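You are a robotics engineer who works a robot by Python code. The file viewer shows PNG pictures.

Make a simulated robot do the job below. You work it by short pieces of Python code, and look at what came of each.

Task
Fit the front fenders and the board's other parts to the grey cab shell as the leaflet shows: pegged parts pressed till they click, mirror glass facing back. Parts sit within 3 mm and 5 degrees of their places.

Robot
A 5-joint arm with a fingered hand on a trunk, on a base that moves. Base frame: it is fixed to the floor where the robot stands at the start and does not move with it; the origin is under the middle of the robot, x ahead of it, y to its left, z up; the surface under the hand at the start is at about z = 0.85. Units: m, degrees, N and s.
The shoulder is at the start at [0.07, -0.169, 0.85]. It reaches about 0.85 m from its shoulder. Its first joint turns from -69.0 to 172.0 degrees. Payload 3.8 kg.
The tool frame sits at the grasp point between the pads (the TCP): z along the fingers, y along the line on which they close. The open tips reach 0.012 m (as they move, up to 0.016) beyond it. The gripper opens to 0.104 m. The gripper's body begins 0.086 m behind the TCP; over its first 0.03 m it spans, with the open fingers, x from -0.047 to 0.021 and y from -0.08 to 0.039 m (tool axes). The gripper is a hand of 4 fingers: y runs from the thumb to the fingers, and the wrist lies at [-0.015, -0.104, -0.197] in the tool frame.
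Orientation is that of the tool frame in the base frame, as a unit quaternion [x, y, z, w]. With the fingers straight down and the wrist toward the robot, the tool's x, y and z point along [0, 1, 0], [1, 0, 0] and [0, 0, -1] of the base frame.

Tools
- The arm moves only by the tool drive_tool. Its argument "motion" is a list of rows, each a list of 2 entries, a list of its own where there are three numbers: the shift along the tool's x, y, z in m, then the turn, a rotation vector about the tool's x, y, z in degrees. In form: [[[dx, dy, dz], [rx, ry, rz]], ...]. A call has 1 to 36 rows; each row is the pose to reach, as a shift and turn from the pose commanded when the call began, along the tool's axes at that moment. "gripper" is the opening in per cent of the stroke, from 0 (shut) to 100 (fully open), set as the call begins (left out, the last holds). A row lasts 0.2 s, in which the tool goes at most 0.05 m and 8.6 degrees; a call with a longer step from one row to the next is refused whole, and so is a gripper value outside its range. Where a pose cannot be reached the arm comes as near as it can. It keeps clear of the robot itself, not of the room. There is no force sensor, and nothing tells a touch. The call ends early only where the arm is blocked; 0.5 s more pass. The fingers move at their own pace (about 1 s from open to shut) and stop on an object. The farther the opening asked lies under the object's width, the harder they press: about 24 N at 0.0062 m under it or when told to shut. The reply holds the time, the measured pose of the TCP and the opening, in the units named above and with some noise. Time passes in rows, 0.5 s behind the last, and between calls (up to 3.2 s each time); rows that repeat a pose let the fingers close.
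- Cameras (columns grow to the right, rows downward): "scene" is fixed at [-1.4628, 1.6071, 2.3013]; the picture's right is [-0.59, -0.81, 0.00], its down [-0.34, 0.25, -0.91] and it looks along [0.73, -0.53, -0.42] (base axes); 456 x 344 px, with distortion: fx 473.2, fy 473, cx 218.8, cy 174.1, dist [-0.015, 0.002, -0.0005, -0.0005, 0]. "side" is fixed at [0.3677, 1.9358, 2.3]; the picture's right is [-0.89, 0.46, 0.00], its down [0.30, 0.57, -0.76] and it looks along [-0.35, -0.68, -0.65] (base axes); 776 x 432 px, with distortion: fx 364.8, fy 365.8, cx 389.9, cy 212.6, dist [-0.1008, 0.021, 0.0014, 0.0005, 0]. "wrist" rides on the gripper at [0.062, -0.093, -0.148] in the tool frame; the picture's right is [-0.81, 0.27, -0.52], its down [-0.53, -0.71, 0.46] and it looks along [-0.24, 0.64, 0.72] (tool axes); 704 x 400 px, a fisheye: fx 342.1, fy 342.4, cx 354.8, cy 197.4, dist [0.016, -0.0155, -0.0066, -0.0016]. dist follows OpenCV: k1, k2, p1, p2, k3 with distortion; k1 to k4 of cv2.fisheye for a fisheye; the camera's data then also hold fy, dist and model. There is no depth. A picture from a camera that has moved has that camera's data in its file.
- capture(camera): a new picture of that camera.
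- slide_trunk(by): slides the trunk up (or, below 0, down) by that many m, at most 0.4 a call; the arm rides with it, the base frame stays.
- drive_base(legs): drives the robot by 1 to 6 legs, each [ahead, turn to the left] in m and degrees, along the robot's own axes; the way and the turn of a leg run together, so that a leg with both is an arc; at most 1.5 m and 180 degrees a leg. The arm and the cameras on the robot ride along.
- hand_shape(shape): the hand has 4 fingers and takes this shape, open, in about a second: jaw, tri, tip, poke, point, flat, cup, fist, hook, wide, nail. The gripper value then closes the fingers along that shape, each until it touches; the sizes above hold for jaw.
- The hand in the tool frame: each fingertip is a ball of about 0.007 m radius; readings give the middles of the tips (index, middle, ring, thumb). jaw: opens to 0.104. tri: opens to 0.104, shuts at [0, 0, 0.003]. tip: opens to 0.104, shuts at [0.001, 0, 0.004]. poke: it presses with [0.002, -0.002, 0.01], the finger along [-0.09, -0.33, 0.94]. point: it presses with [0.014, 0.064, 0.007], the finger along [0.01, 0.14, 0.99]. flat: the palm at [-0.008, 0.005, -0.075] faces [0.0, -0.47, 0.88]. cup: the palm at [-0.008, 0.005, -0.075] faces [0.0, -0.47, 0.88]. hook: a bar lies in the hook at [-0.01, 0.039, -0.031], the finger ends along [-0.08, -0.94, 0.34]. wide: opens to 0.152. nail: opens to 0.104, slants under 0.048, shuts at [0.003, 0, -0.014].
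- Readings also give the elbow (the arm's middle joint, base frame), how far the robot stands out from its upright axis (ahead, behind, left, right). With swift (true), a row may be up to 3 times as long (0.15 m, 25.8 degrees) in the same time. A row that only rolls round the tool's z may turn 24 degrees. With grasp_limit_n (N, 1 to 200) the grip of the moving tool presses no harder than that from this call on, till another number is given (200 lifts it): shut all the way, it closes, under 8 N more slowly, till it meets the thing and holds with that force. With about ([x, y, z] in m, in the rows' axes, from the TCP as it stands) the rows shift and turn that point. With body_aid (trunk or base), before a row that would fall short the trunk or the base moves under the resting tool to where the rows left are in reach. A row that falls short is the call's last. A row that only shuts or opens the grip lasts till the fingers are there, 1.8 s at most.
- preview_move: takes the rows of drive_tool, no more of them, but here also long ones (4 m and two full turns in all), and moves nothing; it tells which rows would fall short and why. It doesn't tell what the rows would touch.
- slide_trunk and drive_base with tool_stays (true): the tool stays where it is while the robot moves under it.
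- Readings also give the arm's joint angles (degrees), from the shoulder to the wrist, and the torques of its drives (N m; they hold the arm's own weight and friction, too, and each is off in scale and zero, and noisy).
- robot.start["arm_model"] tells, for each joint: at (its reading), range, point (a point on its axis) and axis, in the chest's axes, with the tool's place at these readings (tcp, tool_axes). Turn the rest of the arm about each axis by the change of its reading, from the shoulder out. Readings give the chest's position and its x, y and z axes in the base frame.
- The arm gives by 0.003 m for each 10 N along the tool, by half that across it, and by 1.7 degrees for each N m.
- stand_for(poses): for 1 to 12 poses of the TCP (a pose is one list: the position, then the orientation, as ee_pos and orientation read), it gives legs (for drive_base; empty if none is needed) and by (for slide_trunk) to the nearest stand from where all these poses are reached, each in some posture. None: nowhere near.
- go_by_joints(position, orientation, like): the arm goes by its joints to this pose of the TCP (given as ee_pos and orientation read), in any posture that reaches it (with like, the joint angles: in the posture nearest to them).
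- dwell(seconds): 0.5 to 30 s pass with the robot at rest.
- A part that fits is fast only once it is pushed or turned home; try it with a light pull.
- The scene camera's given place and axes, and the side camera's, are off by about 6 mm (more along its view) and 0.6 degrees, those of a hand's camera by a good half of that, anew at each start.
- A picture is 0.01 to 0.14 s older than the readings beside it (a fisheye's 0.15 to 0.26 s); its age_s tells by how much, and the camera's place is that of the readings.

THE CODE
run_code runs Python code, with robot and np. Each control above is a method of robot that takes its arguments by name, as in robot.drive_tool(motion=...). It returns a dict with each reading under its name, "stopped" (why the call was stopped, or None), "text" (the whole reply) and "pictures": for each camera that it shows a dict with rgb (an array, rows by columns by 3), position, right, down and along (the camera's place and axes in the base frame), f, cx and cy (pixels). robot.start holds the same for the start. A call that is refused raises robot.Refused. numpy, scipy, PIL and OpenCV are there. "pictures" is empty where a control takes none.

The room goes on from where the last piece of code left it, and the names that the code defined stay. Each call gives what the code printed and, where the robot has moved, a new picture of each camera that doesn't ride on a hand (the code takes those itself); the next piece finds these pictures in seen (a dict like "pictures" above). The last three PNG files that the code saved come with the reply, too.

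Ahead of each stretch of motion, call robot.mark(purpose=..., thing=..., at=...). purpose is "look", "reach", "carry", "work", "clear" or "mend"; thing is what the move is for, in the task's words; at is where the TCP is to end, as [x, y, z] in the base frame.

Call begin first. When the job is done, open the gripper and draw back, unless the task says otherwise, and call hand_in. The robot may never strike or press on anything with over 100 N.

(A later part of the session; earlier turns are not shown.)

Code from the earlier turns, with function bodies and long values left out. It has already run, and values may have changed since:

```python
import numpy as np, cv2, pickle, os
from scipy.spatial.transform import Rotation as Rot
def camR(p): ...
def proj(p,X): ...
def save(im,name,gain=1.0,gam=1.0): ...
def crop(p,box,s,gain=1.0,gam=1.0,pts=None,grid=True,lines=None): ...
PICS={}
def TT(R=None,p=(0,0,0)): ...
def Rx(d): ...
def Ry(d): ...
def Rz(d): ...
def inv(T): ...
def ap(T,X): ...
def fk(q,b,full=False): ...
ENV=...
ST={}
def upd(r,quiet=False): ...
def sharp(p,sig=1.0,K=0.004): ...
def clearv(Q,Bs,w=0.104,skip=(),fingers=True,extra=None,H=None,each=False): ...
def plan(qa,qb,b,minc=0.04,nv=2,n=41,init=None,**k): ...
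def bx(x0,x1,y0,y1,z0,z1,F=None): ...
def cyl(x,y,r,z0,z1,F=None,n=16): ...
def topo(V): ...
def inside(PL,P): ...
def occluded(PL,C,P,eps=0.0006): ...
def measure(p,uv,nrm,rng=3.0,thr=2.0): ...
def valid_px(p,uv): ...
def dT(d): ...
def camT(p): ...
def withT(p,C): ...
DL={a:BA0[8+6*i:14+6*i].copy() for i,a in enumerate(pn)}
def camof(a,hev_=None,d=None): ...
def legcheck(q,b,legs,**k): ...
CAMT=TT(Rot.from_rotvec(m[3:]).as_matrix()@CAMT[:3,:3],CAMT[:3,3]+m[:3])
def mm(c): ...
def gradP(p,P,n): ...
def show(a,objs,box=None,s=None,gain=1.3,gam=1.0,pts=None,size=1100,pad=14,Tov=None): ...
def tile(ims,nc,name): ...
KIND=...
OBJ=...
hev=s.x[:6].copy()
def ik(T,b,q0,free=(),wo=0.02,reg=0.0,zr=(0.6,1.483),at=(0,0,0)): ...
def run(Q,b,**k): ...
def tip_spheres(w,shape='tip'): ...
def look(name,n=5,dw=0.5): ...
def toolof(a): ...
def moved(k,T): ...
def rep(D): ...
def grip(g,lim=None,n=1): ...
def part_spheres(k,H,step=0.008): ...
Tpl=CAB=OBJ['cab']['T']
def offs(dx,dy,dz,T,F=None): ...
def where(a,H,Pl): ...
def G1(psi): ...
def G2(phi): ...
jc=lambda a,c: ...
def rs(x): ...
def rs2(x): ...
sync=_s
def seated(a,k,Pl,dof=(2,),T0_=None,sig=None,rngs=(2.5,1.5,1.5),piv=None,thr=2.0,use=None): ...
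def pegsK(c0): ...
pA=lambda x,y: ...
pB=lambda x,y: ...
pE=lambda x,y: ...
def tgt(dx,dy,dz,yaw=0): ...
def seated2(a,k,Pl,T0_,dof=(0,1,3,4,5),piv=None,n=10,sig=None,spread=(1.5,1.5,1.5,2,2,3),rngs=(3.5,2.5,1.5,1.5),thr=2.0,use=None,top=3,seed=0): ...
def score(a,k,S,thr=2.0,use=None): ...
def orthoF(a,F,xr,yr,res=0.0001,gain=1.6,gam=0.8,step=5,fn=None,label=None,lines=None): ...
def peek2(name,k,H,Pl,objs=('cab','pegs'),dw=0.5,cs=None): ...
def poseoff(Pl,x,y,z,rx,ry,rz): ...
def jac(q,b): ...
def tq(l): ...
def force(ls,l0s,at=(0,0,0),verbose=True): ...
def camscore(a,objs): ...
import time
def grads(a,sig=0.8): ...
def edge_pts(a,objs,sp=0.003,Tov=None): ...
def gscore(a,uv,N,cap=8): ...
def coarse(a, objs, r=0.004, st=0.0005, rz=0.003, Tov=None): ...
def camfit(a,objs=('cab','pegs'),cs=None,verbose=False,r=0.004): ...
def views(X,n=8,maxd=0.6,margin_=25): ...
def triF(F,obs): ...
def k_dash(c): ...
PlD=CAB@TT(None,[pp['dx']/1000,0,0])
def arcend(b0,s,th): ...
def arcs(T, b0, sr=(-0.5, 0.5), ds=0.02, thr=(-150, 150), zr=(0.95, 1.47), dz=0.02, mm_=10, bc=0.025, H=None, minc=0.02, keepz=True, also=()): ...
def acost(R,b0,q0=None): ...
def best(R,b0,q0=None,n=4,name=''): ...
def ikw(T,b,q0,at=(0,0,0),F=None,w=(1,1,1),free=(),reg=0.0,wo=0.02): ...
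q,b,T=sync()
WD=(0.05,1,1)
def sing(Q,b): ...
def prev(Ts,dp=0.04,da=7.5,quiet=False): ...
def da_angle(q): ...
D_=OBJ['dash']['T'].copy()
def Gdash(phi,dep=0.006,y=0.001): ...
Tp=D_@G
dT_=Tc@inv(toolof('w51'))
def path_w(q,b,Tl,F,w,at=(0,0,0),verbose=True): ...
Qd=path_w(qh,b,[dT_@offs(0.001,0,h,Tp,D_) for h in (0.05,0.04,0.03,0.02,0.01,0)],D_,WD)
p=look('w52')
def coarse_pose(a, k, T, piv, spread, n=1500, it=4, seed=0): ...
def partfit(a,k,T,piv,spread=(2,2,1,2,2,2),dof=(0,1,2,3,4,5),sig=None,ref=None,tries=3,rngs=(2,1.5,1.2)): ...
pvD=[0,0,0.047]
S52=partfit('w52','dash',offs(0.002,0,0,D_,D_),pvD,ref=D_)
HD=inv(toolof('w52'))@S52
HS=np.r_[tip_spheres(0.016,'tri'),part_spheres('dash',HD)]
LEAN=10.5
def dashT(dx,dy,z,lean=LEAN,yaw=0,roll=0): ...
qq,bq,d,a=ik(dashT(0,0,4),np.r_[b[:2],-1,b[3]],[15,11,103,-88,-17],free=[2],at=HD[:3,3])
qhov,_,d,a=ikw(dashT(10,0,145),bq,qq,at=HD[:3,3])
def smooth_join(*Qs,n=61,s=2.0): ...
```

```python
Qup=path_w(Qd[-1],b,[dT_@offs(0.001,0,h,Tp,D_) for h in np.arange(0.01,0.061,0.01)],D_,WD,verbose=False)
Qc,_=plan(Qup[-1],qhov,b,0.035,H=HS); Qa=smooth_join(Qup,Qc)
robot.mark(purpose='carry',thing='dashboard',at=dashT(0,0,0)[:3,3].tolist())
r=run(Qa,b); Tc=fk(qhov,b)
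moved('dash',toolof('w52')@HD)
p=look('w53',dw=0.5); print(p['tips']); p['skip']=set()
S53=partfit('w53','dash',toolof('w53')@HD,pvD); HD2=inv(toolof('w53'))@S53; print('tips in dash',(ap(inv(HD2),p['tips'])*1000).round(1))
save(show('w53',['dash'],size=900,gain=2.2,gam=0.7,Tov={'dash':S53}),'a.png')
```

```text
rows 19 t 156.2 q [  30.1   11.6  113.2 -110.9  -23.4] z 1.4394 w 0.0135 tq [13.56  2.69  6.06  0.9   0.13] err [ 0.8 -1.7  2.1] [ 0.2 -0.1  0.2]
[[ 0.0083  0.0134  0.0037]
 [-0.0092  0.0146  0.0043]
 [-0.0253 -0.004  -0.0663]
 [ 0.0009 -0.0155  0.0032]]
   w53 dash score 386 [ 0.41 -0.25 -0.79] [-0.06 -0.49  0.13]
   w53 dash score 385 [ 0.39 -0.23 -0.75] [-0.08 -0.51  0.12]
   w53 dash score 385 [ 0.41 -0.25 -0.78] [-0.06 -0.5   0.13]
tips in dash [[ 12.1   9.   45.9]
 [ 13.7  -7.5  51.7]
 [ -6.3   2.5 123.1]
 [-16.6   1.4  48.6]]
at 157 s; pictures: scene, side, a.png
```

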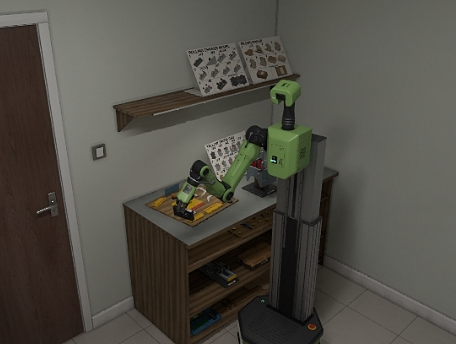

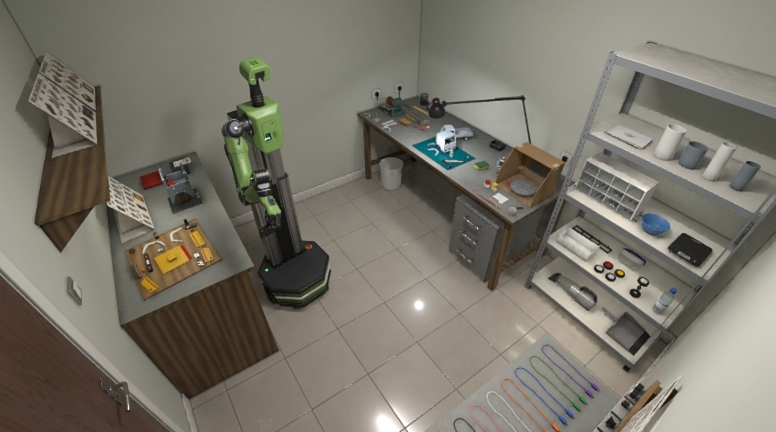

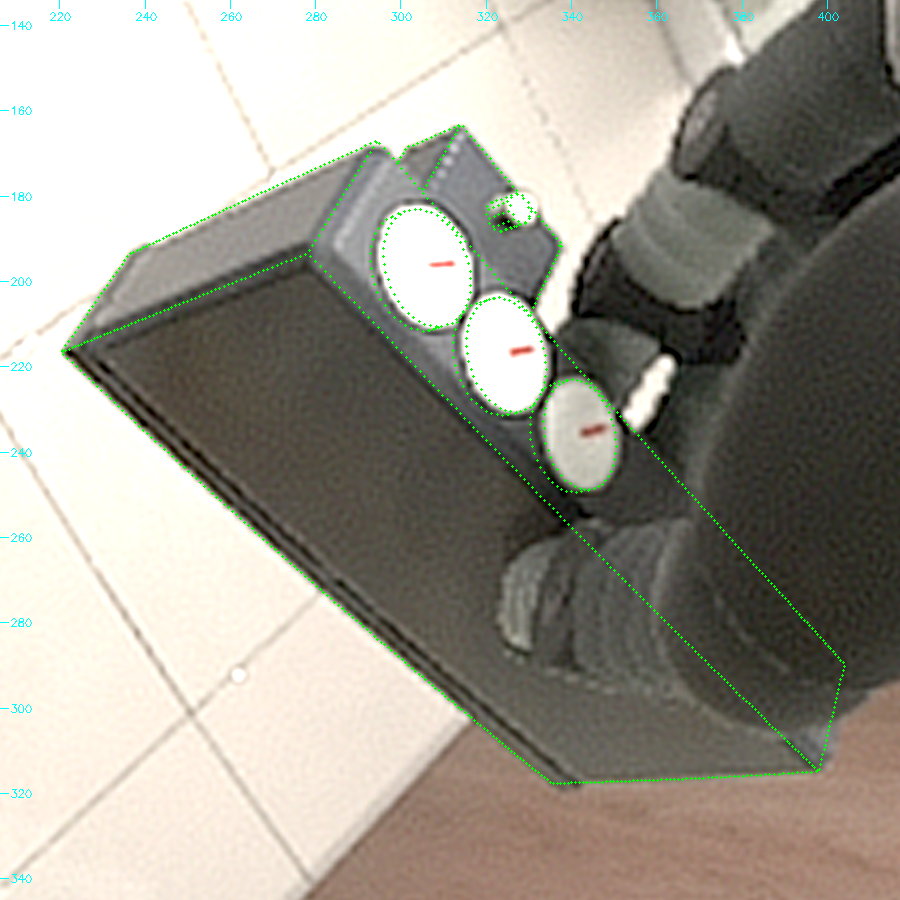

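```python
L14='''
RADF={}
def isol(I,par=None):
    fn,c=KIND[I['kind']]; c=c if par is None else par; S=fn(c)
    if I.get('mirror') is not None:
        m=np.ones(3); m[I['mirror']]=-1; S=[V*m for V in S]
    r=np.zeros(len(S))
    if I['kind'] in RADF: x=RADF[I['kind']](c); r[:len(x)]=np.array(x,float)/1000
    return S,r
def samples2(S,rad,C,sp=0.001,occ=(),use=None):
    tp=[topo(V) for V in S]; PL=[t[0] for t in tp]; off=np.cumsum([0]+[len(V) for V in S]); V=np.concatenate(S); rows=[]; N1=[];N2=[]
    for k,(N,E) in enumerate(tp):
        if use is not None and k not in use: continue
        for i,j,f1,f2 in E:
            a,c=V[off[k]+i],V[off[k]+j]; L=np.linalg.norm(a-c)
            if L<1e-5: continue
            n1,n2=N[f1,:3],N[f2,:3]; sil=(n1@(C-a))*(n2@(C-a))<=0
            if (n1@n2>0.85 or rad[k]>0) and not sil: continue
            if n1@(C-a)<0 and n2@(C-a)<0: continue
            e=min(rad[k]*1.0/L,0.3); m=max(1,int(L*(1-2*e)/sp))
            for t in e+(1-2*e)*(np.arange(m)+0.5)/m: rows.append((off[k]+i,off[k]+j,t,k))
            N1+=[n1]*m; N2+=[n2]*m
    if not rows: return None
    A=np.array(rows); I=A[:,0].astype(int); J=A[:,1].astype(int); t=A[:,2]; K=A[:,3].astype(int); N1=np.array(N1); N2=np.array(N2); P=V[I]*(1-t[:,None])+V[J]*t[:,None]
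    e=np.cross(N1,N2); e/=np.linalg.norm(e,axis=1)[:,None]+1e-12; h=0.00025
    t1=np.cross(e,N1); t1*=np.sign((t1*N2).sum(1))[:,None]; t2=np.cross(e,N2); t2*=np.sign((t2*N1).sum(1))[:,None]
    a=inside(PL,P+h*(t1-N1*0.3)); c=inside(PL,P+h*(t2-N2*0.3)); o=inside(PL,P+h*(N1+N2))
    ok=(~a&~c&~o)|((rad[K]==0)&((a&c&~o)|((a^c)&o)))
    m=np.cross(e,P-C); m/=np.linalg.norm(m,axis=1)[:,None]+1e-12; m*=np.sign((m*(N1+N2)).sum(1))[:,None]
    O=(m-(N1+N2)/(1+(N1*N2).sum(1))[:,None])*(rad[K]>0)[:,None]
    ok&=~occluded(PL+[topo(x)[0] for x in occ],C,P)
    return dict(I=I[ok],J=J[ok],t=t[ok],K=K[ok],O=O[ok])
def spts(s,S,rad):
    V=np.concatenate(S); return V[s['I']]*(1-s['t'][:,None])+V[s['J']]*s['t'][:,None]+s['O']*rad[s['K']][:,None]
def icam(I,a):
    return withT(PICS[a],CAMT@dT(hev)) if I.get('hand') else camof(a)
def iworld(I,a): return toolof(a)@I['T'] if I.get('hand') else I['T']
def isample(I,a,others=(),sp=None):
    c=icam(I,a); S,rad=isol(I); Tw=iworld(I,a); occ=[]
    for Jn in list(others)+list(I.get('occ',())):
        if Jn is I or ('views' in Jn and a not in Jn['views']): continue
        D=inv(Tw)@iworld(Jn,a); occ+=[ap(D,V) for V in isol(Jn)[0]]
    C=ap(inv(I['T']),c['position']); V0=np.concatenate(S); m0=V0.mean(0); r0=np.linalg.norm(V0-m0,axis=1).max(); L=np.linalg.norm(m0-C); d=(m0-C)/L; keep=[]
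    for Vw in occ:
        m=Vw.mean(0); r=np.linalg.norm(Vw-m,axis=1).max(); t=(m-C)@d
        if 0<t+r and t-r<L+r0 and np.linalg.norm(m-C-t*d)<r+r0*max(t+r,0)/L*1.1: keep.append(Vw)
    s=samples2(S,rad,C,sp or I.get('sp',0.001),keep,I.get('use'))
    if s is None or len(s['t'])==0: return None
    Pl=spts(s,S,rad); P=ap(I['T'],Pl); V=np.concatenate(S); e=(V[s['J']]-V[s['I']])@I['T'][:3,:3].T; e/=np.linalg.norm(e,axis=1)[:,None]
    uv=proj(c,P); tg=proj(c,P+e*1e-4)-uv; Ln=np.linalg.norm(tg,axis=1); tg/=Ln[:,None]+1e-12
    ok=valid_px(c,uv)&(Ln>0.03*0.2/np.linalg.norm(P-c['position'],axis=1))&((P-c['position'])@c['along']>0)
    if I.get('filt'): ok&=I['filt'](Pl*1000,e@I['T'][:3,:3])
    if ok.sum()==0: return None
    s={k:v[ok] for k,v in s.items()}; s['n']=np.c_[-tg[:,1],tg[:,0]][ok]; s['uv0']=uv[ok]; s['P']=Pl[ok]; return s
def inst(k,views,T=None,**kw):
    o=OBJ[k]; d=dict(name=k,kind=o['kind'],mirror=o.get('mirror'),T=(o['T'] if T is None else T).copy(),views=list(views),sp=o.get('sp',0.001)); d.update(kw); return d
def bundle(Is,par=None,cams=(),cs=None,rngs=(2,1.5,1.2),psig=1.0,thr=2.0,verbose=True,cc=0.45):
    par={k:(list(KIND[k][1]) if v is True else v) for k,v in (par or {}).items()}; idx={}; n=0
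    for key,m in [(('c',a),6) for a in cams]+[(('p',i),len(I.get('dof',()))) for i,I in enumerate(Is)]+[(('k',k),len(par[k])) for k in par]: idx[key]=np.arange(n,n+m); n+=m
    p0={k:np.array([KIND[k][1][j] for j in par[k]],float) for k in par}; T0s=[I.get('Tprior',I['T']).copy() for I in Is]
    for a in cams: DL.setdefault(a,np.zeros(6))
    for rng in rngs:
        obs=[]
        for i,I in enumerate(Is):
            for a in I['views']:
                s=isample(I,a,Is)
                if s is None: continue
                d,g=measure(PICS[a],s['uv0'],s['n'],rng,thr); k=g>0
                if k.sum()<3: continue
                s['uv']=s['uv0']+d[:,None]*s['n']; s['w']=np.sqrt(np.minimum(g,12)/12)*I.get('w',1); obs.append((i,a,{kk:v[k] for kk,v in s.items()}))
        for it in range(4):
            H=np.zeros((n,n)); g=np.zeros(n); stat={}; SS={}
            for i,I in enumerate(Is):
                c=KIND[I['kind']][1]; SS[i]=[isol(I)]+[isol(I,dict(c,**{j:c[j]+0.01})) for j in par.get(I['kind'],())]
            for i,a,s in obs:
                I=Is[i]; c=icam(I,a); T=I['T']; Pl=spts(s,*SS[i][0]); P=ap(T,Pl); u0,G=gradP(c,P,s['n']); r=((u0-s['uv'])*s['n']).sum(1); cols=[];Js=[]; Gl=G@T[:3,:3]
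                if a in cams and not I.get('hand'):
                    Rc=camR(c); Gc=G@Rc; cols.append(idx[('c',a)]); Js.append(-np.c_[Gc,np.cross((P-c['position'])@Rc,Gc)])
                if len(I.get('dof',())): cols.append(idx[('p',i)]); Js.append(np.c_[Gl,np.cross(Pl-np.array(I.get('piv',(0,0,0))),Gl)][:,list(I['dof'])])
                if I['kind'] in par: cols.append(idx[('k',I['kind'])]); Js.append(np.stack([((spts(s,*x)-Pl)*Gl).sum(1)/0.01 for x in SS[i][1:]],1))
                stat[(i,a)]=(r,s['w'])
                if not cols: continue
                J=np.concatenate(Js,1); ci=np.concatenate(cols); ww=(s['w']/0.9)**2/(1+(r/cc)**2); H[np.ix_(ci,ci)]+=J.T@(J*ww[:,None]); g[ci]+=J.T@(ww*r)
            def pr(ix,val,sg): sg=np.array(sg,float)*np.ones(len(ix)); H[ix,ix]+=1/sg**2; g[ix]+=val/sg**2
            for a in cams: pr(idx[('c',a)],DL[a],cs or [.0015]*3+[.0025]*3)
            for i,I in enumerate(Is):
                df=list(I.get('dof',()))
                if not df: continue
                pv=np.array(I.get('piv',(0,0,0)),float); Dm=inv(T0s[i])@I['T']; v=np.r_[ap(Dm,pv)-pv,Rot.from_matrix(Dm[:3,:3]).as_rotvec()]
                pr(idx[('p',i)],v[df],(np.array(I.get('sig',(3,3,3,5,5,5)),float)*np.r_[[1e-3]*3,[np.pi/180]*3])[df])
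                for X,nv,val,sg in I.get('cons',()):
                    # point X of the instance's outer frame lies val along nv in the thing's frame
                    Xl=ap(inv(I['T']),X); nv=np.array(nv,float); Jc=-np.r_[nv,np.cross(Xl-pv,nv)][df]/sg; rc=(Xl@nv-val)/sg; ix=idx[('p',i)]; H[np.ix_(ix,ix)]+=np.outer(Jc,Jc); g[ix]+=Jc*rc
            for k in par: pr(idx[('k',k)],np.array([KIND[k][1][j] for j in par[k]])-p0[k],psig)
            if n==0: break
            dx=-np.linalg.solve(H,g)
            for a in cams: DL[a]=DL[a]+dx[idx[('c',a)]]
            for i,I in enumerate(Is):
                if len(I.get('dof',())): d=np.zeros(6); d[list(I['dof'])]=dx[idx[('p',i)]]; pv=np.array(I.get('piv',(0,0,0)),float); I['T']=I['T']@TT(None,pv)@dT(d)@TT(None,-pv)
            for k in par:
                for j,v in zip(par[k],dx[idx[('k',k)]]): KIND[k][1][j]+=v
    sd=np.sqrt(np.diag(np.linalg.inv(H))) if n else None
    for i,I in enumerate(Is): I['score']=sum(float((w*np.exp(-(r/0.6)**2/2)).sum()) for (j,a),(r,w) in stat.items() if j==i)
    if verbose:
        for i,I in enumerate(Is):
            print(' ',I['name'],'hand' if I.get('hand') else '',' '.join('%s:%d/%.2f'%(a,len(r),np.median(np.abs(r))) for (j,a),(r,w) in stat.items() if j==i),*((['moved',*rep(inv(T0s[i])@I['T']),'sd',(sd[idx[('p',i)]]*1000).round(2)]) if len(I.get('dof',())) else []))
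        for a in cams: print('  cam',a,(DL[a]*1000).round(1))
        for k in par: print(k,{j:round(float(KIND[k][1][j]),2) for j in par[k]})
def icoarse(I,spread,others=(),n=1500,it=4,seed=0):
    rs=np.random.RandomState(seed); A=TT(None,I.get('piv',(0,0,0))); sp=np.zeros(6); df=list(I['dof']); sp[df]=(np.array(spread,float)*np.r_[[1e-3]*3,[np.pi/180]*3])[df]
    I.setdefault('Tprior',I['T'].copy())
    for i in range(it):
        d=rs.randn(n,6)*sp; d[0]=0; Rm=Rot.from_rotvec(d[:,3:]).as_matrix(); tot=0
        for a in I['views']:
            s=isample(I,a,others,sp=max(0.0015,I.get('sp',0.001)))
            if s is None: continue
            X=np.einsum('nij,kj->nki',Rm,s['P']-A[:3,3])+d[:,None,:3]; uv=proj(icam(I,a),ap(I['T']@A,X.reshape(-1,3))).reshape(n,-1,2); tot=tot+gscore(a,uv,s['n'])*len(s['t'])
        j=np.argmax(tot); I['T']=I['T']@A@dT(d[j])@inv(A); sp=sp*0.55
def show2(a,Is,box=None,size=800,gain=1.5,gam=0.85,pad=14,pts=None,label=True):
    c=camof(a); UV=[]
    for I in Is:
        keep=PICS[a].get('mask'); PICS[a]['mask']=None; s=isample(dict(I,filt=None),a,[x for x in Is if x is not I],sp=0.0008); PICS[a]['mask']=keep
        if s is not None: UV.append((s['uv0'],valid_px(c,s['uv0'])))
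    if box is None:
        uv=UV[0][0]; lo=uv.min(0)-pad; hi=uv.max(0)+pad; m=(lo+hi)/2; h=min((hi-lo).max()/2,220); box=(int(m[0]-h),int(m[1]-h),int(m[0]-h)+int(2*h),int(m[1]-h)+int(2*h))
    s=(size+0.01)/max(box[2]-box[0],box[3]-box[1]); im=crop(sharp(c),box,s,gain,gam,pts=pts)
    for uv,ok in UV:
        for (u,v),k in zip((uv-box[:2])*s,ok):
            if 0<=u<im.shape[1]-1 and 0<=v<im.shape[0]-1: cv2.circle(im,(int(round(u)),int(round(v))),1 if k else 0,(0,255,0) if k else (60,120,255),-1)
    if label: cv2.putText(im,a,(30,44),0,0.7,(255,255,0),2)
    return im
'''
open('lib14.py','w').write(L14); exec(L14)
def k_dash(c):
    c=mm(c)
    return [bx(-c['d'],c['d'],-c['l'],c['l'],c['zp'],c['h']),bx(c['d'],c['bx'],c['by0'],c['by1'],c['bz0'],c['bz1']),
            cyl(c['px'],(c['by0']+c['by1'])/2,0.00205,c['bz1'],c['bz1']+0.0043,n=10),bx(-c['d']-c['e'],c['d']+c['e'],-c['l']-c['e'],c['l']+c['e'],0,c['zp'])]+[cyl(c['gx'],c['gy']+i*c['gs'],c['gr'],c['h'],c['gz']) for i in (-1,0,1)]
KIND['dash']=(k_dash,dict(KIND['dash'][1],zp=3.0,e=0.0,r=2.0,h=53.3)); RADF['dash']=lambda c:[c['r']]
bv=['w11','w12','w13','w26','w51']
Ib=inst('dash',bv,D_,dof=(0,1,5)); Ih=inst('dash',['w53'],HD2,hand=True,dof=range(6),piv=pvD)
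oth=[inst(k,bv,sp=0.002) for k in ('roof','doorR','doorL')]
t0=time.time()
bundle([Ib,Ih]+oth,par={'dash':[k for k in KIND['dash'][1] if k not in ('zp',)]},cams=bv[1:],cs=[.001]*3+[.002]*3,rngs=(2,1.5,1.2,1.2)); print(time.time()-t0)
print('tips in dash',(ap(inv(Ih['T']),PICS['w53']['tips'])*1000).round(1))
tile([show2('w53',[Ih],gain=2,gam=0.7),show2('w51',[Ib],gain=2,gam=0.7),show2('w11',[Ib],gain=2,gam=0.7),show2('w26',[Ib],gain=2,gam=0.7)],2,'a.png')
```

```text
dash  w11:590/0.20 w12:598/0.16 w13:273/0.15 w26:621/0.20 w51:632/0.19 moved [-0.01  0.04  0.  ] [ 0.    0.   -0.05] sd [0.06 0.06 1.02]
  dash hand w53:555/0.24 moved [-0.65  0.17  1.32] [-0.57 -0.14 -0.43] sd [0.21 0.15 0.29 2.55 2.65 1.96]
  roof  w11:621/0.17 w12:49/0.38 w26:86/0.26 w51:195/0.15
  doorR  w11:408/0.16 w26:80/0.25 w51:393/0.17
  doorL  w11:96/0.34 w12:381/0.22 w13:377/0.21 w26:399/0.22 w51:137/0.39
  cam w12 [ 0.3  0.8 -0.9  0.1  0.6  3.5]
  cam w13 [-0.6  0.5  0.5  1.  -0.5  1.8]
  cam w26 [ 0.7  0.  -1.  -0.1  0.8  3. ]
  cam w51 [-0.  -0.1  0.6  1.4 -0.1  0.1]
dash {'d': 9.7, 'l': 55.95, 'h': 54.56, 'bx': 29.55, 'by0': 20.61, 'by1': 43.45, 'bz0': 35.14, 'bz1': 45.65, 'px': 23.41, 'gx': 0.03, 'gy': 27.75, 'gs': 15.03, 'gr': 7.02, 'gz': 54.67, 'e': -0.13, 'r': 3.34}
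2.0448665618896484
tips in dash [[ 12.8   8.5  44.7]
 [ 14.6  -8.1  50.3]
 [ -5.3   1.  121.8]
 [-15.8   0.6  47.4]]
at 157 s; pictures: a.png
```

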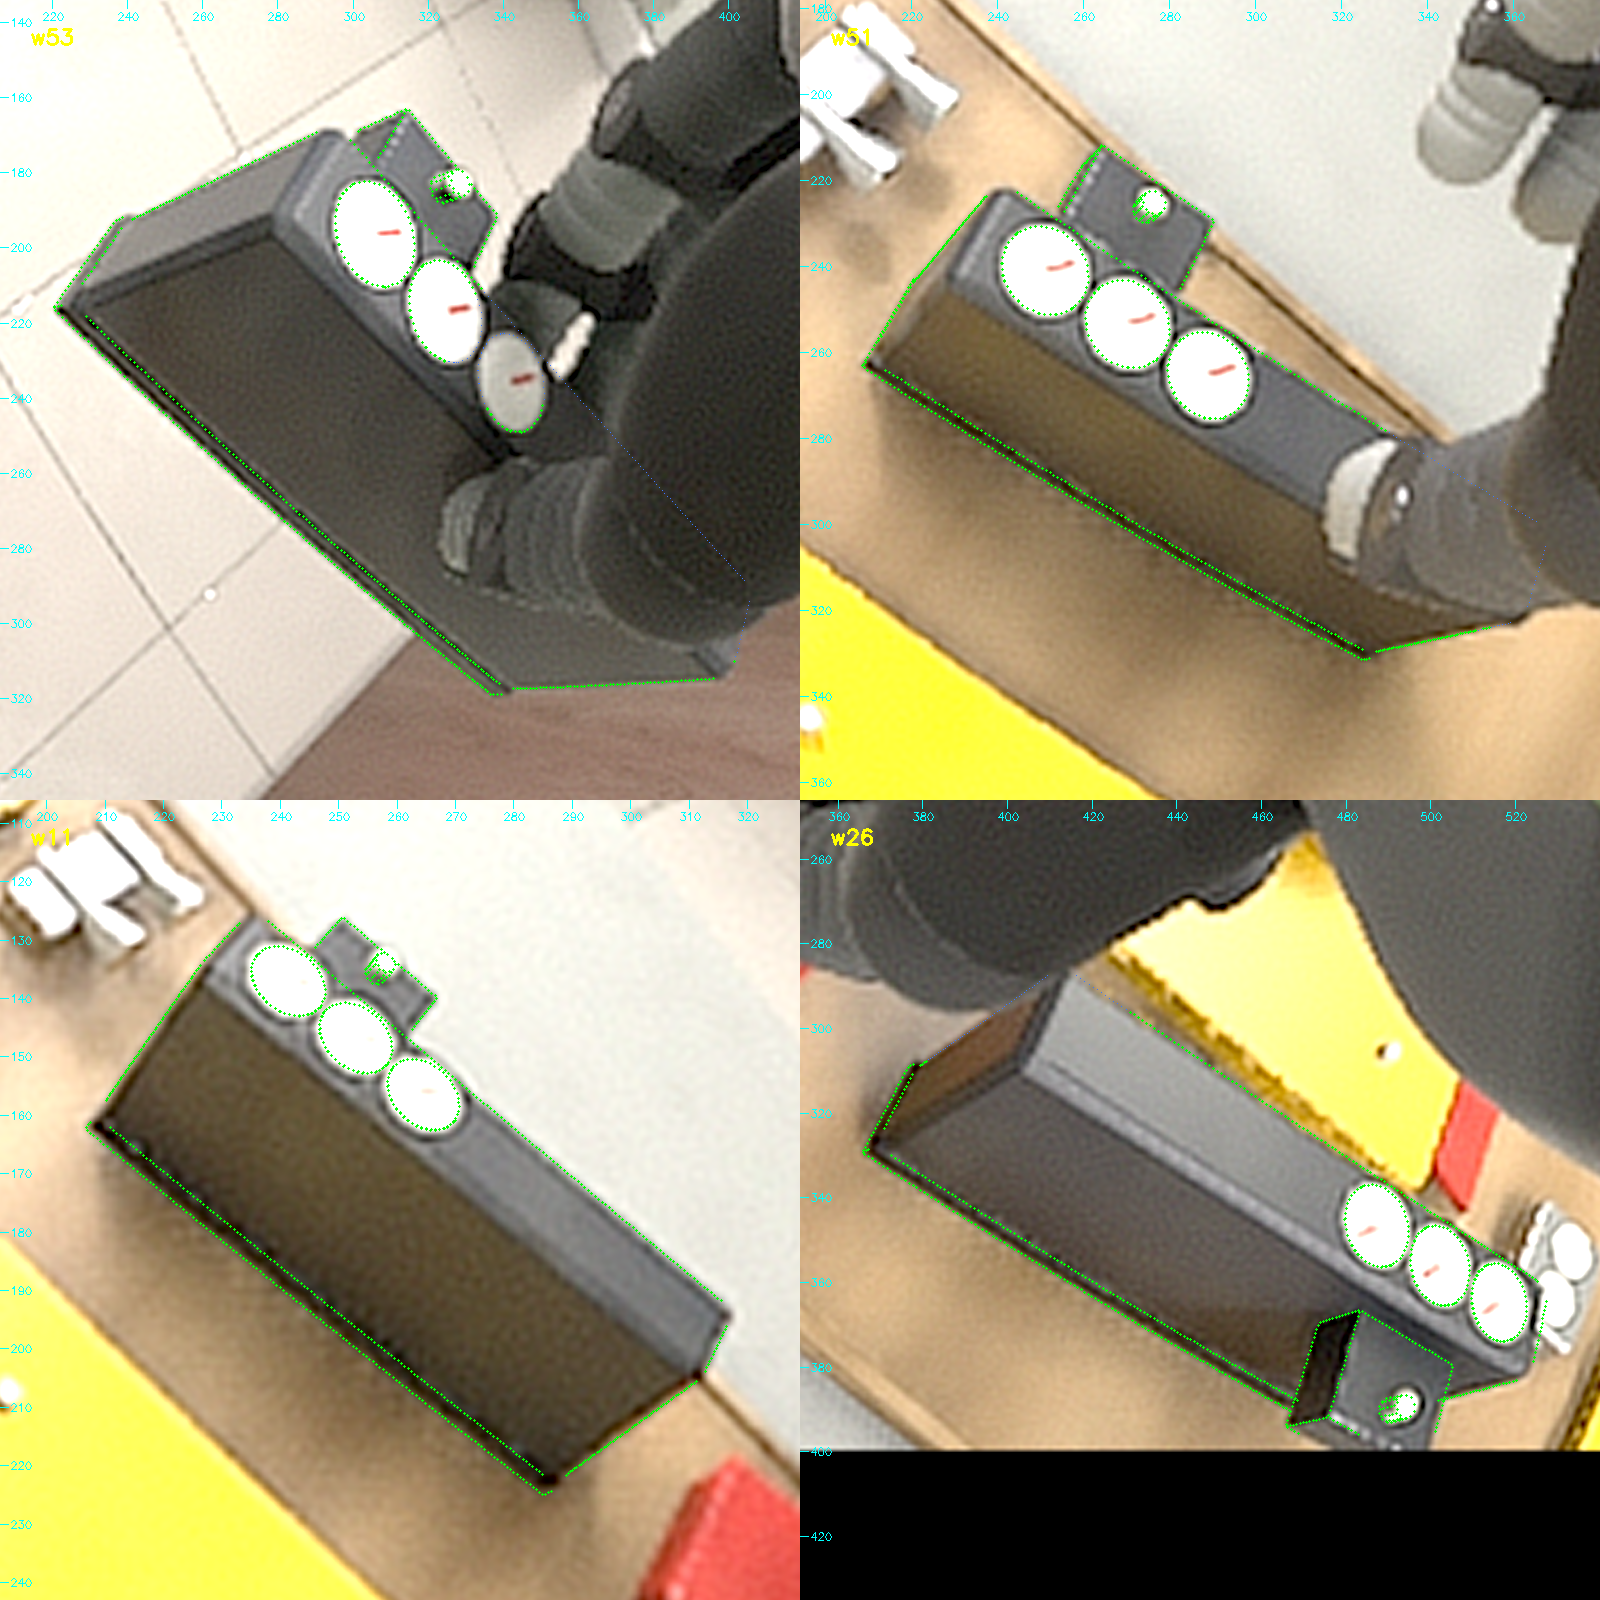

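```python
HD=Ih['T'].copy(); LEAN=10
def dashT(dx,dy,z,lean=10,yaw=0,roll=0): return PlD@TT(Rz(yaw)@Rx(roll)@Ry(lean),np.array([dx,dy,z])/1000)@inv(HD)
qq,bq,d,a=ik(dashT(0,0,4),np.r_[b[:2],-1,b[3]],[15,11,103,-88,-17],free=[2],at=HD[:3,3]); print(qq,bq)
upd(robot.drive_base(legs=[[0,round(bq[2]-b[2],1)]]))
q,b,T=sync(); print(q,b)
print(ikw(dashT(0,0,4),b,qq,at=HD[:3,3],w=(0.2,1,3)))
def peek3(name,k,H,Pl,objs=('cab','pegs'),dw=0.5,cs=None):
    p=look(name,dw=dw); OBJ[k]['T']=(camT(p)@inv(CAMT))@H; p['scene'][k]=(OBJ[k].get('ver',0),OBJ[k]['T'].copy()); p['skip']={k}
    camfit(name,objs,cs,True); OBJ[k]['T']=toolof(name)@H; print(name,'part off',*where(name,H,Pl),'tips',p['tips'][[0,1,-1]].tolist(),'tq',tq(ST['r'])); return p
p=peek3('w54','dash',HD,PlD,objs=('cab','pegs','seatA','seatB'))
save(show('w54',['cab','pegs','dash'],(150,100,550,400),3),'a.png')
```

```text
[ 15.9122   9.5272 102.5663 -86.5501 -21.7231] [ 0.1776  0.0006 -3.3241  1.4392]
t 161.5 stop None tcp [0.7018, -0.2975, 1.1708] q [  30.    11.6  113.1 -110.8  -23.2] b [ 0.1775  0.0001 -3.4398  1.4394] w 0.014 tq [12.96  2.7   6.67  0.85  0.03]
[  30.3466   11.6392  112.6008 -110.5845  -23.209 ] [ 0.1775  0.0001 -3.3369  1.4394]
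(array([ 15.9318,   9.4606, 102.5192, -86.5354, -21.7228]), array([ 0.1775,  0.0001, -3.3369,  1.4394]), np.float64(1.4594879676472526e-06), array([ 0.0669, -0.0006,  0.0001]))
cam w54 coarse 0.71 [-2.3  2.2 -0.1  2.4  3.2 -0.5] cab:855/0.27 pegs:851/0.44 seatB:250/0.51
w54 part off [  1.23 -12.7  144.64] [-1.69  9.78 -1.97] tips [[0.009, 0.0133, 0.0029], [-0.0092, 0.0146, 0.0043], [0.0005, -0.0151, 0.0029]] tq [13.44  3.51  6.42  0.79 -0.01]
at 162 s; pictures: scene, side, a.png
```

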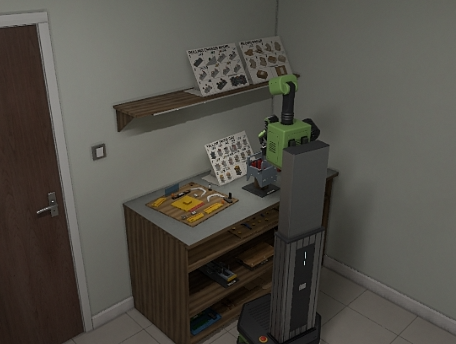

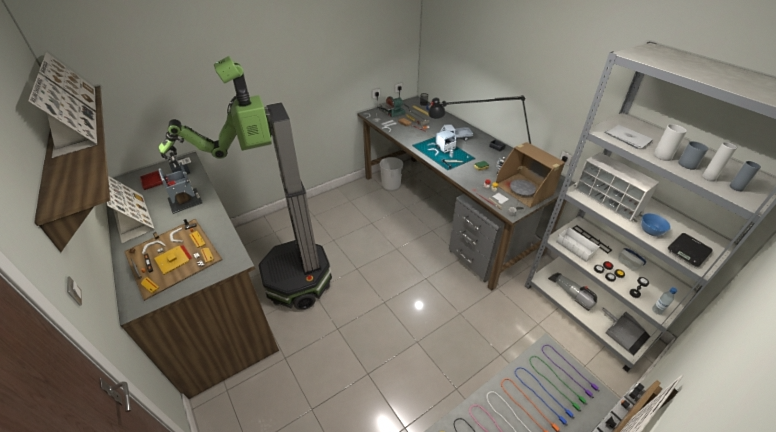

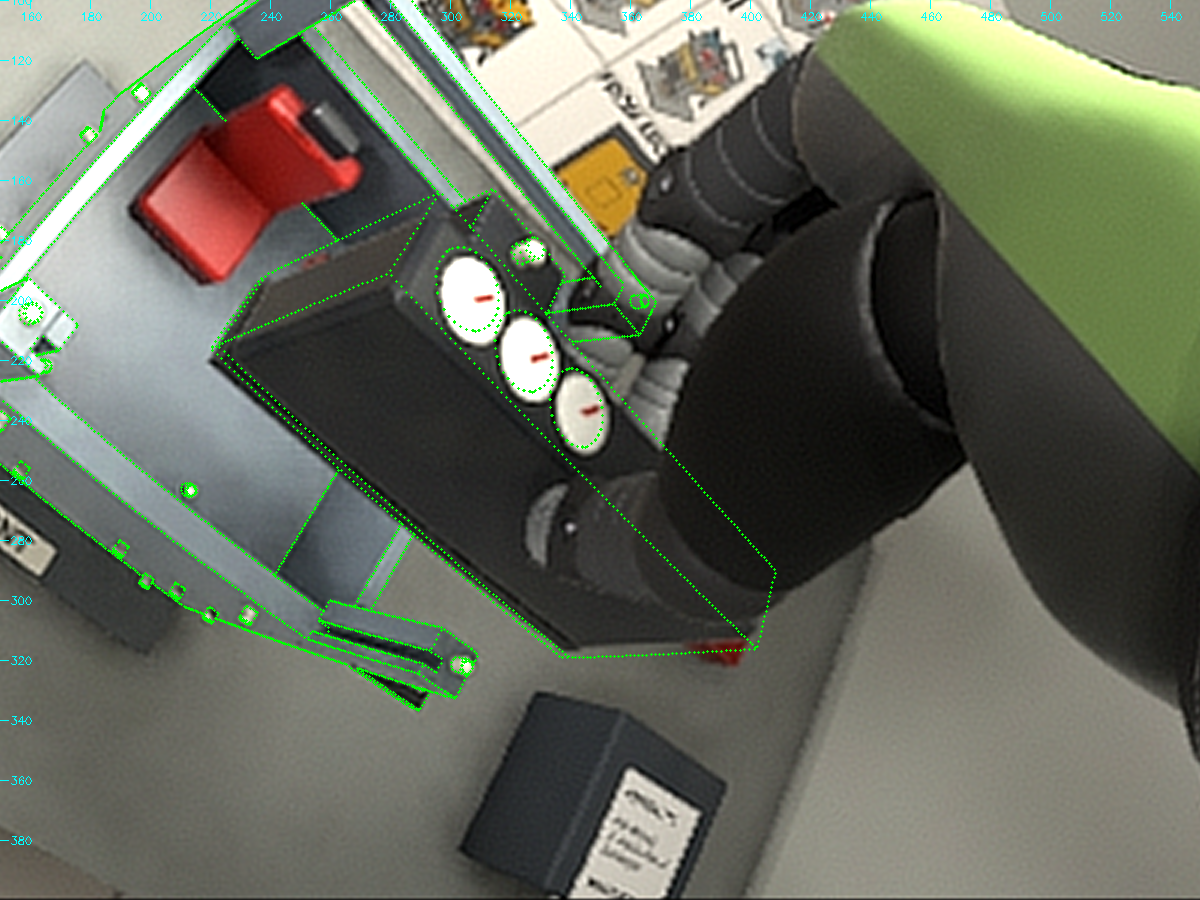

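```python
def hfit(a,k,H,piv,occ=('cab',),spread=(1.2,1.2,1.2,1.5,1.5,1.5),sig=(2,2,2,3,3,3),dof=range(6),tries=2,verbose=True,views=None,**kw):
    out=[]
    for s in range(tries):
        I=inst(k,views or [a],H,hand=True,dof=dof,piv=piv,sig=sig,occ=[dict(kind=OBJ[j]['kind'],mirror=OBJ[j].get('mirror'),T=OBJ[j]['T']) for j in occ],**kw); I['Tprior']=H.copy()
        if s: icoarse(I,spread,seed=s)
        bundle([I],verbose=False,rngs=(2,1.5,1.2)); out.append(I)
    out.sort(key=lambda I:-I['score']); A=TT(None,piv)
    if verbose:
        for I in out: print('  hfit',a,'score %.0f'%I['score'],'change at piv',*rep(inv(H@A)@I['T']@A))
    return out[0]
I54=hfit('w54','dash',HD,pvD,tries=3); HD=I54['T'].copy(); print('tips in dash',(ap(inv(HD),p['tips'])*1000).round(1))
save(show2('w54',[I54],gain=2.5,gam=0.7,size=900),'a.png')
ST['bb']=b.copy(); Tc=fk(q,b); dT_=Tc@inv(toolof('w54')); AT=HD[:3,3].copy(); WC=(0.3,1,3)
print(rep(inv(toolof('w54'))@Tc))
HS=np.r_[tip_spheres(0.016,'tri'),part_spheres('dash',HD)]
Qd=path_w(q,b,[dT_@dashT(*x) for x in ((6,-5,125),(8,0,105),(8,0,85),(7,0,65),(5,0,45),(3,0,28),(1,0,16),(0,0,9.5))],CAB,WC,at=AT)
Qd=smooth_join(Qd); print(clearv(Qd,b,H=HS,each=True)); prev([fk(x,b) for x in Qd],0.022,5)
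```

```text
hfit w54 score 385 change at piv [-0.44 -0.77  0.86] [1.07 0.41 2.75]
  hfit w54 score 384 change at piv [-0.44 -0.76  0.86] [1.07 0.41 2.75]
  hfit w54 score 384 change at piv [-0.42 -0.75  0.84] [1.07 0.41 2.71]
tips in dash [[ 13.6   9.5  44.2]
 [ 14.6  -8.   49.7]
 [ -5.3   3.4 120.8]
 [-14.9   1.8  46.8]]
(array([-0.85,  1.51, -1.57]), array([0.19, 0.13, 0.06]))
end q [ 17.    9.8 102.5 -88.  -18.9] mm 0.00 deg [ 2.71 -0.05  0.01]
{'seatB': 0.031, 'c_floor': 0.0066, 'c_front': 0.004, 'c_rear': 0.0476, 'c_sideL': 0.0128, 'c_rpL': 0.0533, 'c_fpL': 0.0101, 'c_brkL': 0.0213, 'c_sideR': 0.0108, 'c_rpR': 0.0558, 'c_fpR': 0.0104, 'c_brkR': 0.0205, 'seatA': 0.0433, 'seatAb': 0.0349, 'seatBb': 0.0312}
8 every row is in reach
at 162 s; pictures: scene, side, a.png
```

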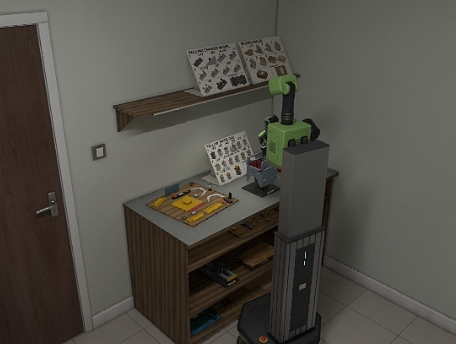

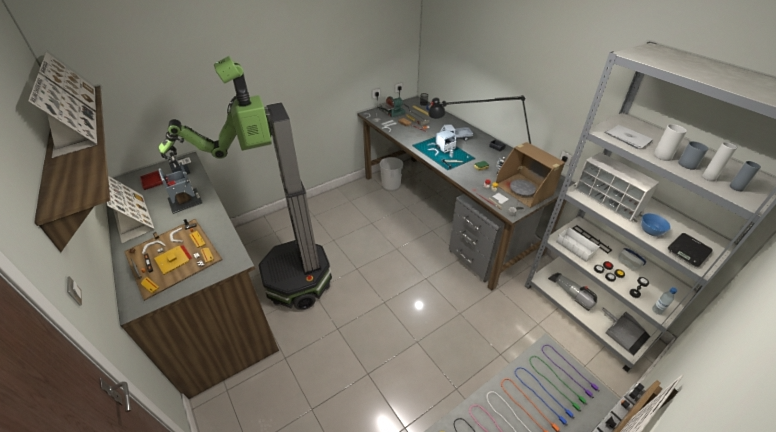

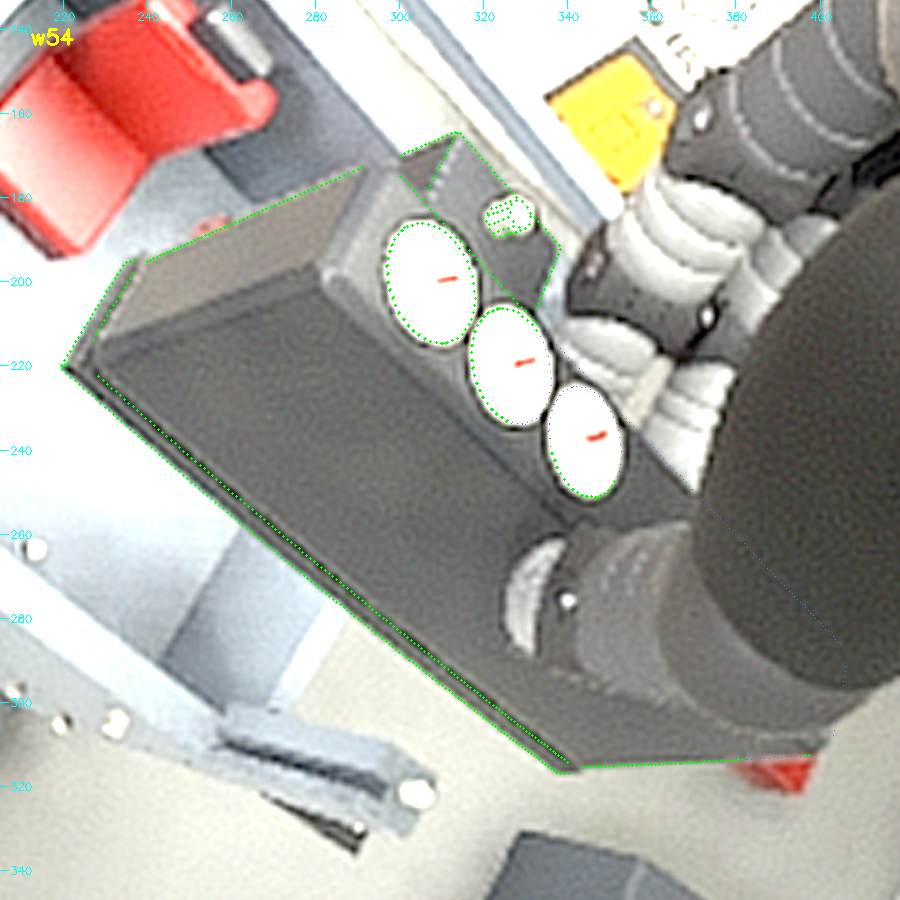

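```python
for fr in ([3],[2]):
    print(fr,ikw(dT_@dashT(0,0,4),b,Qd[-1],at=AT,free=fr))
```

```text
[3] (array([  32.1133,   10.5416,  114.385 , -114.0299,  -22.6053]), array([ 0.1775,  0.0001, -3.3369,  1.2818]), np.float64(0.001005865152629765), array([ 1.0261, -0.3223,  0.5041]))
[2] (array([ 13.1265,  14.8196, 105.0699, -87.2554, -14.2837]), array([0.1775, 0.0001, 1.1589, 1.4394]), np.float64(2.220446049250313e-13), array([-0., -0., -0.]))
at 162 s; pictures: none, as the robot has not moved
```

```python
upd(robot.drive_base(legs=[[0,4.4]]))
q,b,T=sync(); ST['bb']=b.copy(); print(q,b); cur=rep(inv(PlD)@inv(dT_)@fk(q,b)@HD); print(cur)
y_=cur[0][1]
Qd=path_w(q,b,[dT_@dashT(*x) for x in ((8,y_*0.45,135),(9,2,118),(8,0,100),(8,0,82),(7,0,65),(5,0,45),(3,0,28),(1,0,16),(0,0,9.5))],CAB,WC,at=AT)
Qd=smooth_join(Qd); cl=clearv(Qd,b,H=HS,each=True); print(cl)
if min(cl.values())>0.003 and prev([fk(x,b) for x in Qd],0.02,5):
    run(Qd,b,dp=0.02,da=5); Tc=fk(Qd[-1],b)
    p=peek3('w55','dash',HD,PlD,objs=('cab','pegs','seatB'))
    I55=hfit('w55','dash',HD,pvD,tries=3); print(*where('w55',I55['T'],PlD))
    save(show2('w55',[I55,inst('cab',['w55']),inst('pegs',['w55'])],box=(150,90,470,400),gain=2,gam=0.75,size=1100),'a.png')
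```

```text
t 163.3 stop None tcp [0.7222, -0.2567, 1.1703] q [  29.9   11.5  113.2 -110.8  -23.2] b [0.1789 0.0014 0.8996 1.4405] w 0.014 tq [12.88  2.9   6.88  0.76  0.08]
[  29.8723   11.6562  112.7832 -110.302   -23.1006] [0.1789 0.0014 0.9681 1.4405]
(array([ 27.28,  25.21, 144.15]), array([-0.78, 10.2 ,  4.95]))
end q [ 13.3  14.8 105.8 -88.1 -14.5] mm 0.00 deg [-0.14  0.   -0.  ]
{'seatB': 0.0302, 'c_floor': 0.0093, 'c_front': 0.004, 'c_rear': 0.0475, 'c_sideL': 0.0126, 'c_rpL': 0.0507, 'c_fpL': 0.0104, 'c_brkL': 0.0213, 'c_sideR': 0.0129, 'c_rpR': 0.0587, 'c_fpR': 0.0101, 'c_brkR': 0.0213, 'seatA': 0.0436, 'seatAb': 0.0364, 'seatBb': 0.0309}
9 every row is in reach
rows 9 t 165.5 q [ 13.3  14.8 106.3 -88.7 -14.9] z 1.4396 w 0.014 tq [9.1  3.7  7.22 0.61 0.08] err [-1.9 -1.6  1.9] [-0.2  0.2  0.2]
cam w55 coarse 0.67 [-1.8  0.4  0.2  1.  -0.7 -0.7] cab:790/0.27 pegs:785/0.65 seatB:212/0.49
w55 part off [-1.24 -0.99 11.67] [-0.2  10.28  0.1 ] tips [[0.009, 0.0133, 0.0029], [-0.0073, 0.0132, 0.0027], [0.0018, -0.0164, 0.0031]] tq [9.34 3.72 7.71 0.51 0.07]
  hfit w55 score 107 change at piv [-0.67  1.72 -0.48] [ 0.41 -2.01 -2.3 ]
  hfit w55 score 105 change at piv [-0.64  1.65 -0.64] [ 0.75 -1.93 -2.3 ]
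  hfit w55 score 104 change at piv [-0.59  1.6  -0.69] [ 0.66 -1.97 -2.33]
[-0.36  1.03 11.04] [ 0.    8.26 -2.23]
at 166 s; pictures: scene, side, a.png
```

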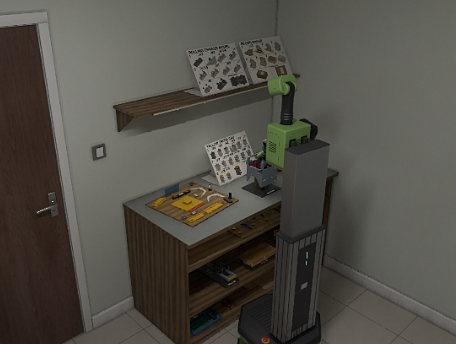

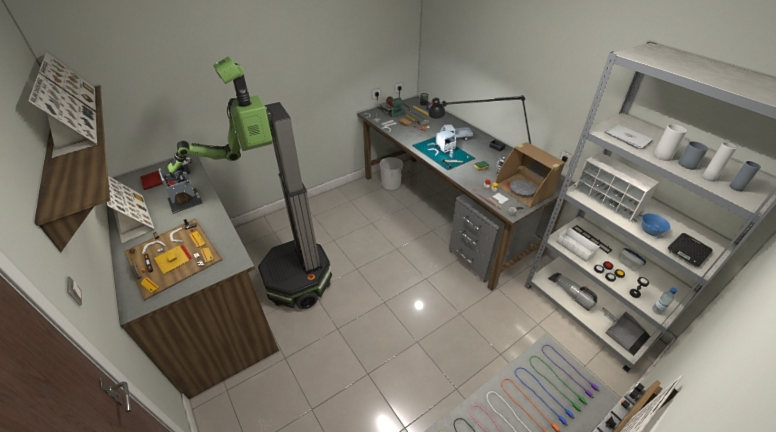

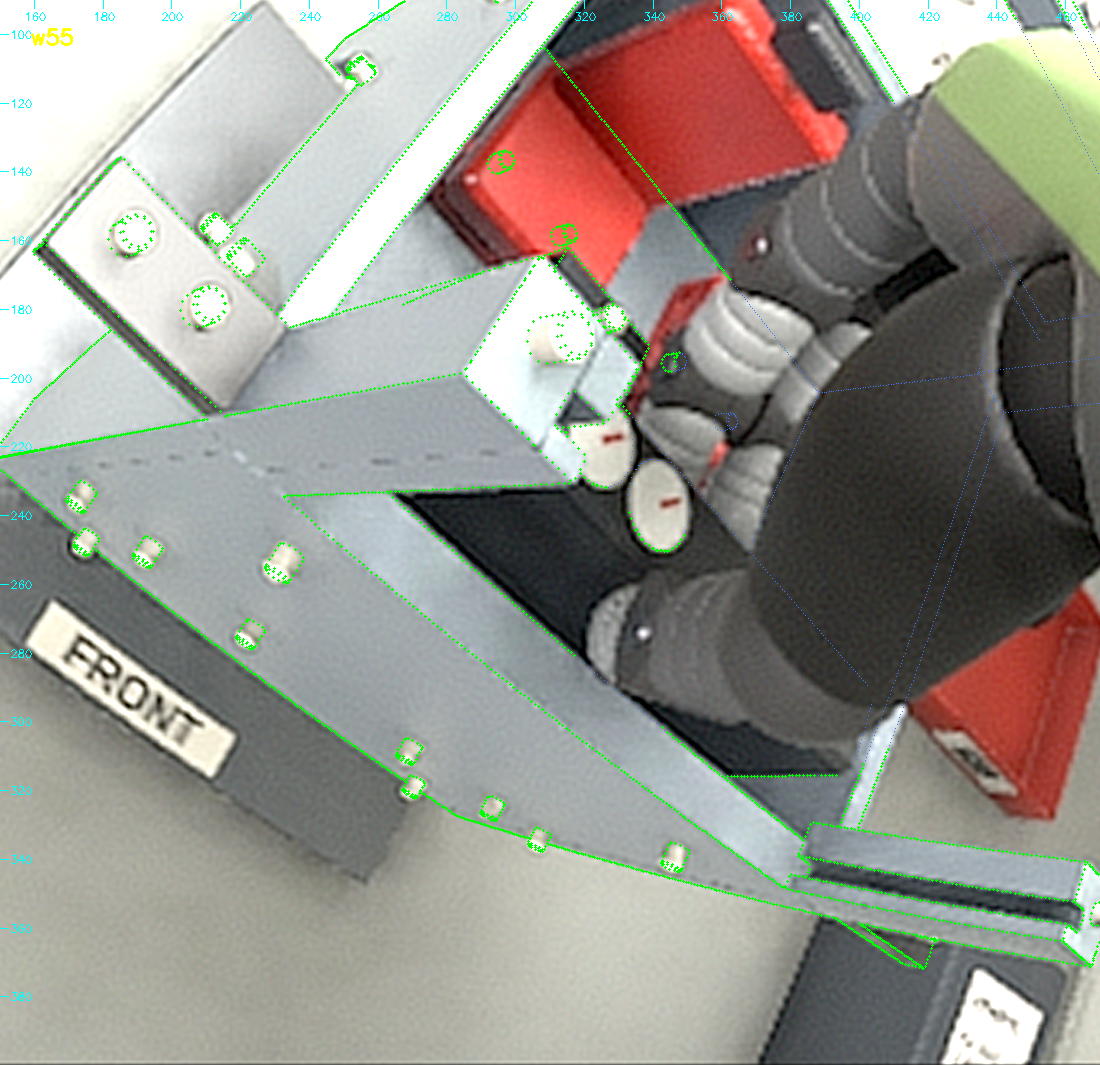

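```python
p=look('w56',n=16,dw=0); p['skip']={'dash'}; DL['w56']=DL['w55'].copy()
Ic=inst('cab',['w56'],sp=0.002,occ=[dict(kind='dash',T=toolof('w55')@HD)]); Ip=inst('pegs',['w56'],occ=[dict(kind='seat',T=OBJ['seatA']['T']),dict(kind='seat',T=OBJ['seatB']['T']),dict(kind='dash',T=toolof('w55')@HD)])
bundle([Ic,Ip],cams=['w56'],rngs=(1.5,1.2,1.2))
bxx=(295,150,425,340)
tile([crop(sharp(camof(a)),bxx,5.5,3.0,0.65) for a in ('w54','w56')],2,'a.png')
```

```text
cab  w56:1198/0.27
  pegs  w56:700/0.61
  cam w56 [-1.7  0.4  0.1  1.5 -1.3 -0.5]
at 166 s; pictures: a.png
```

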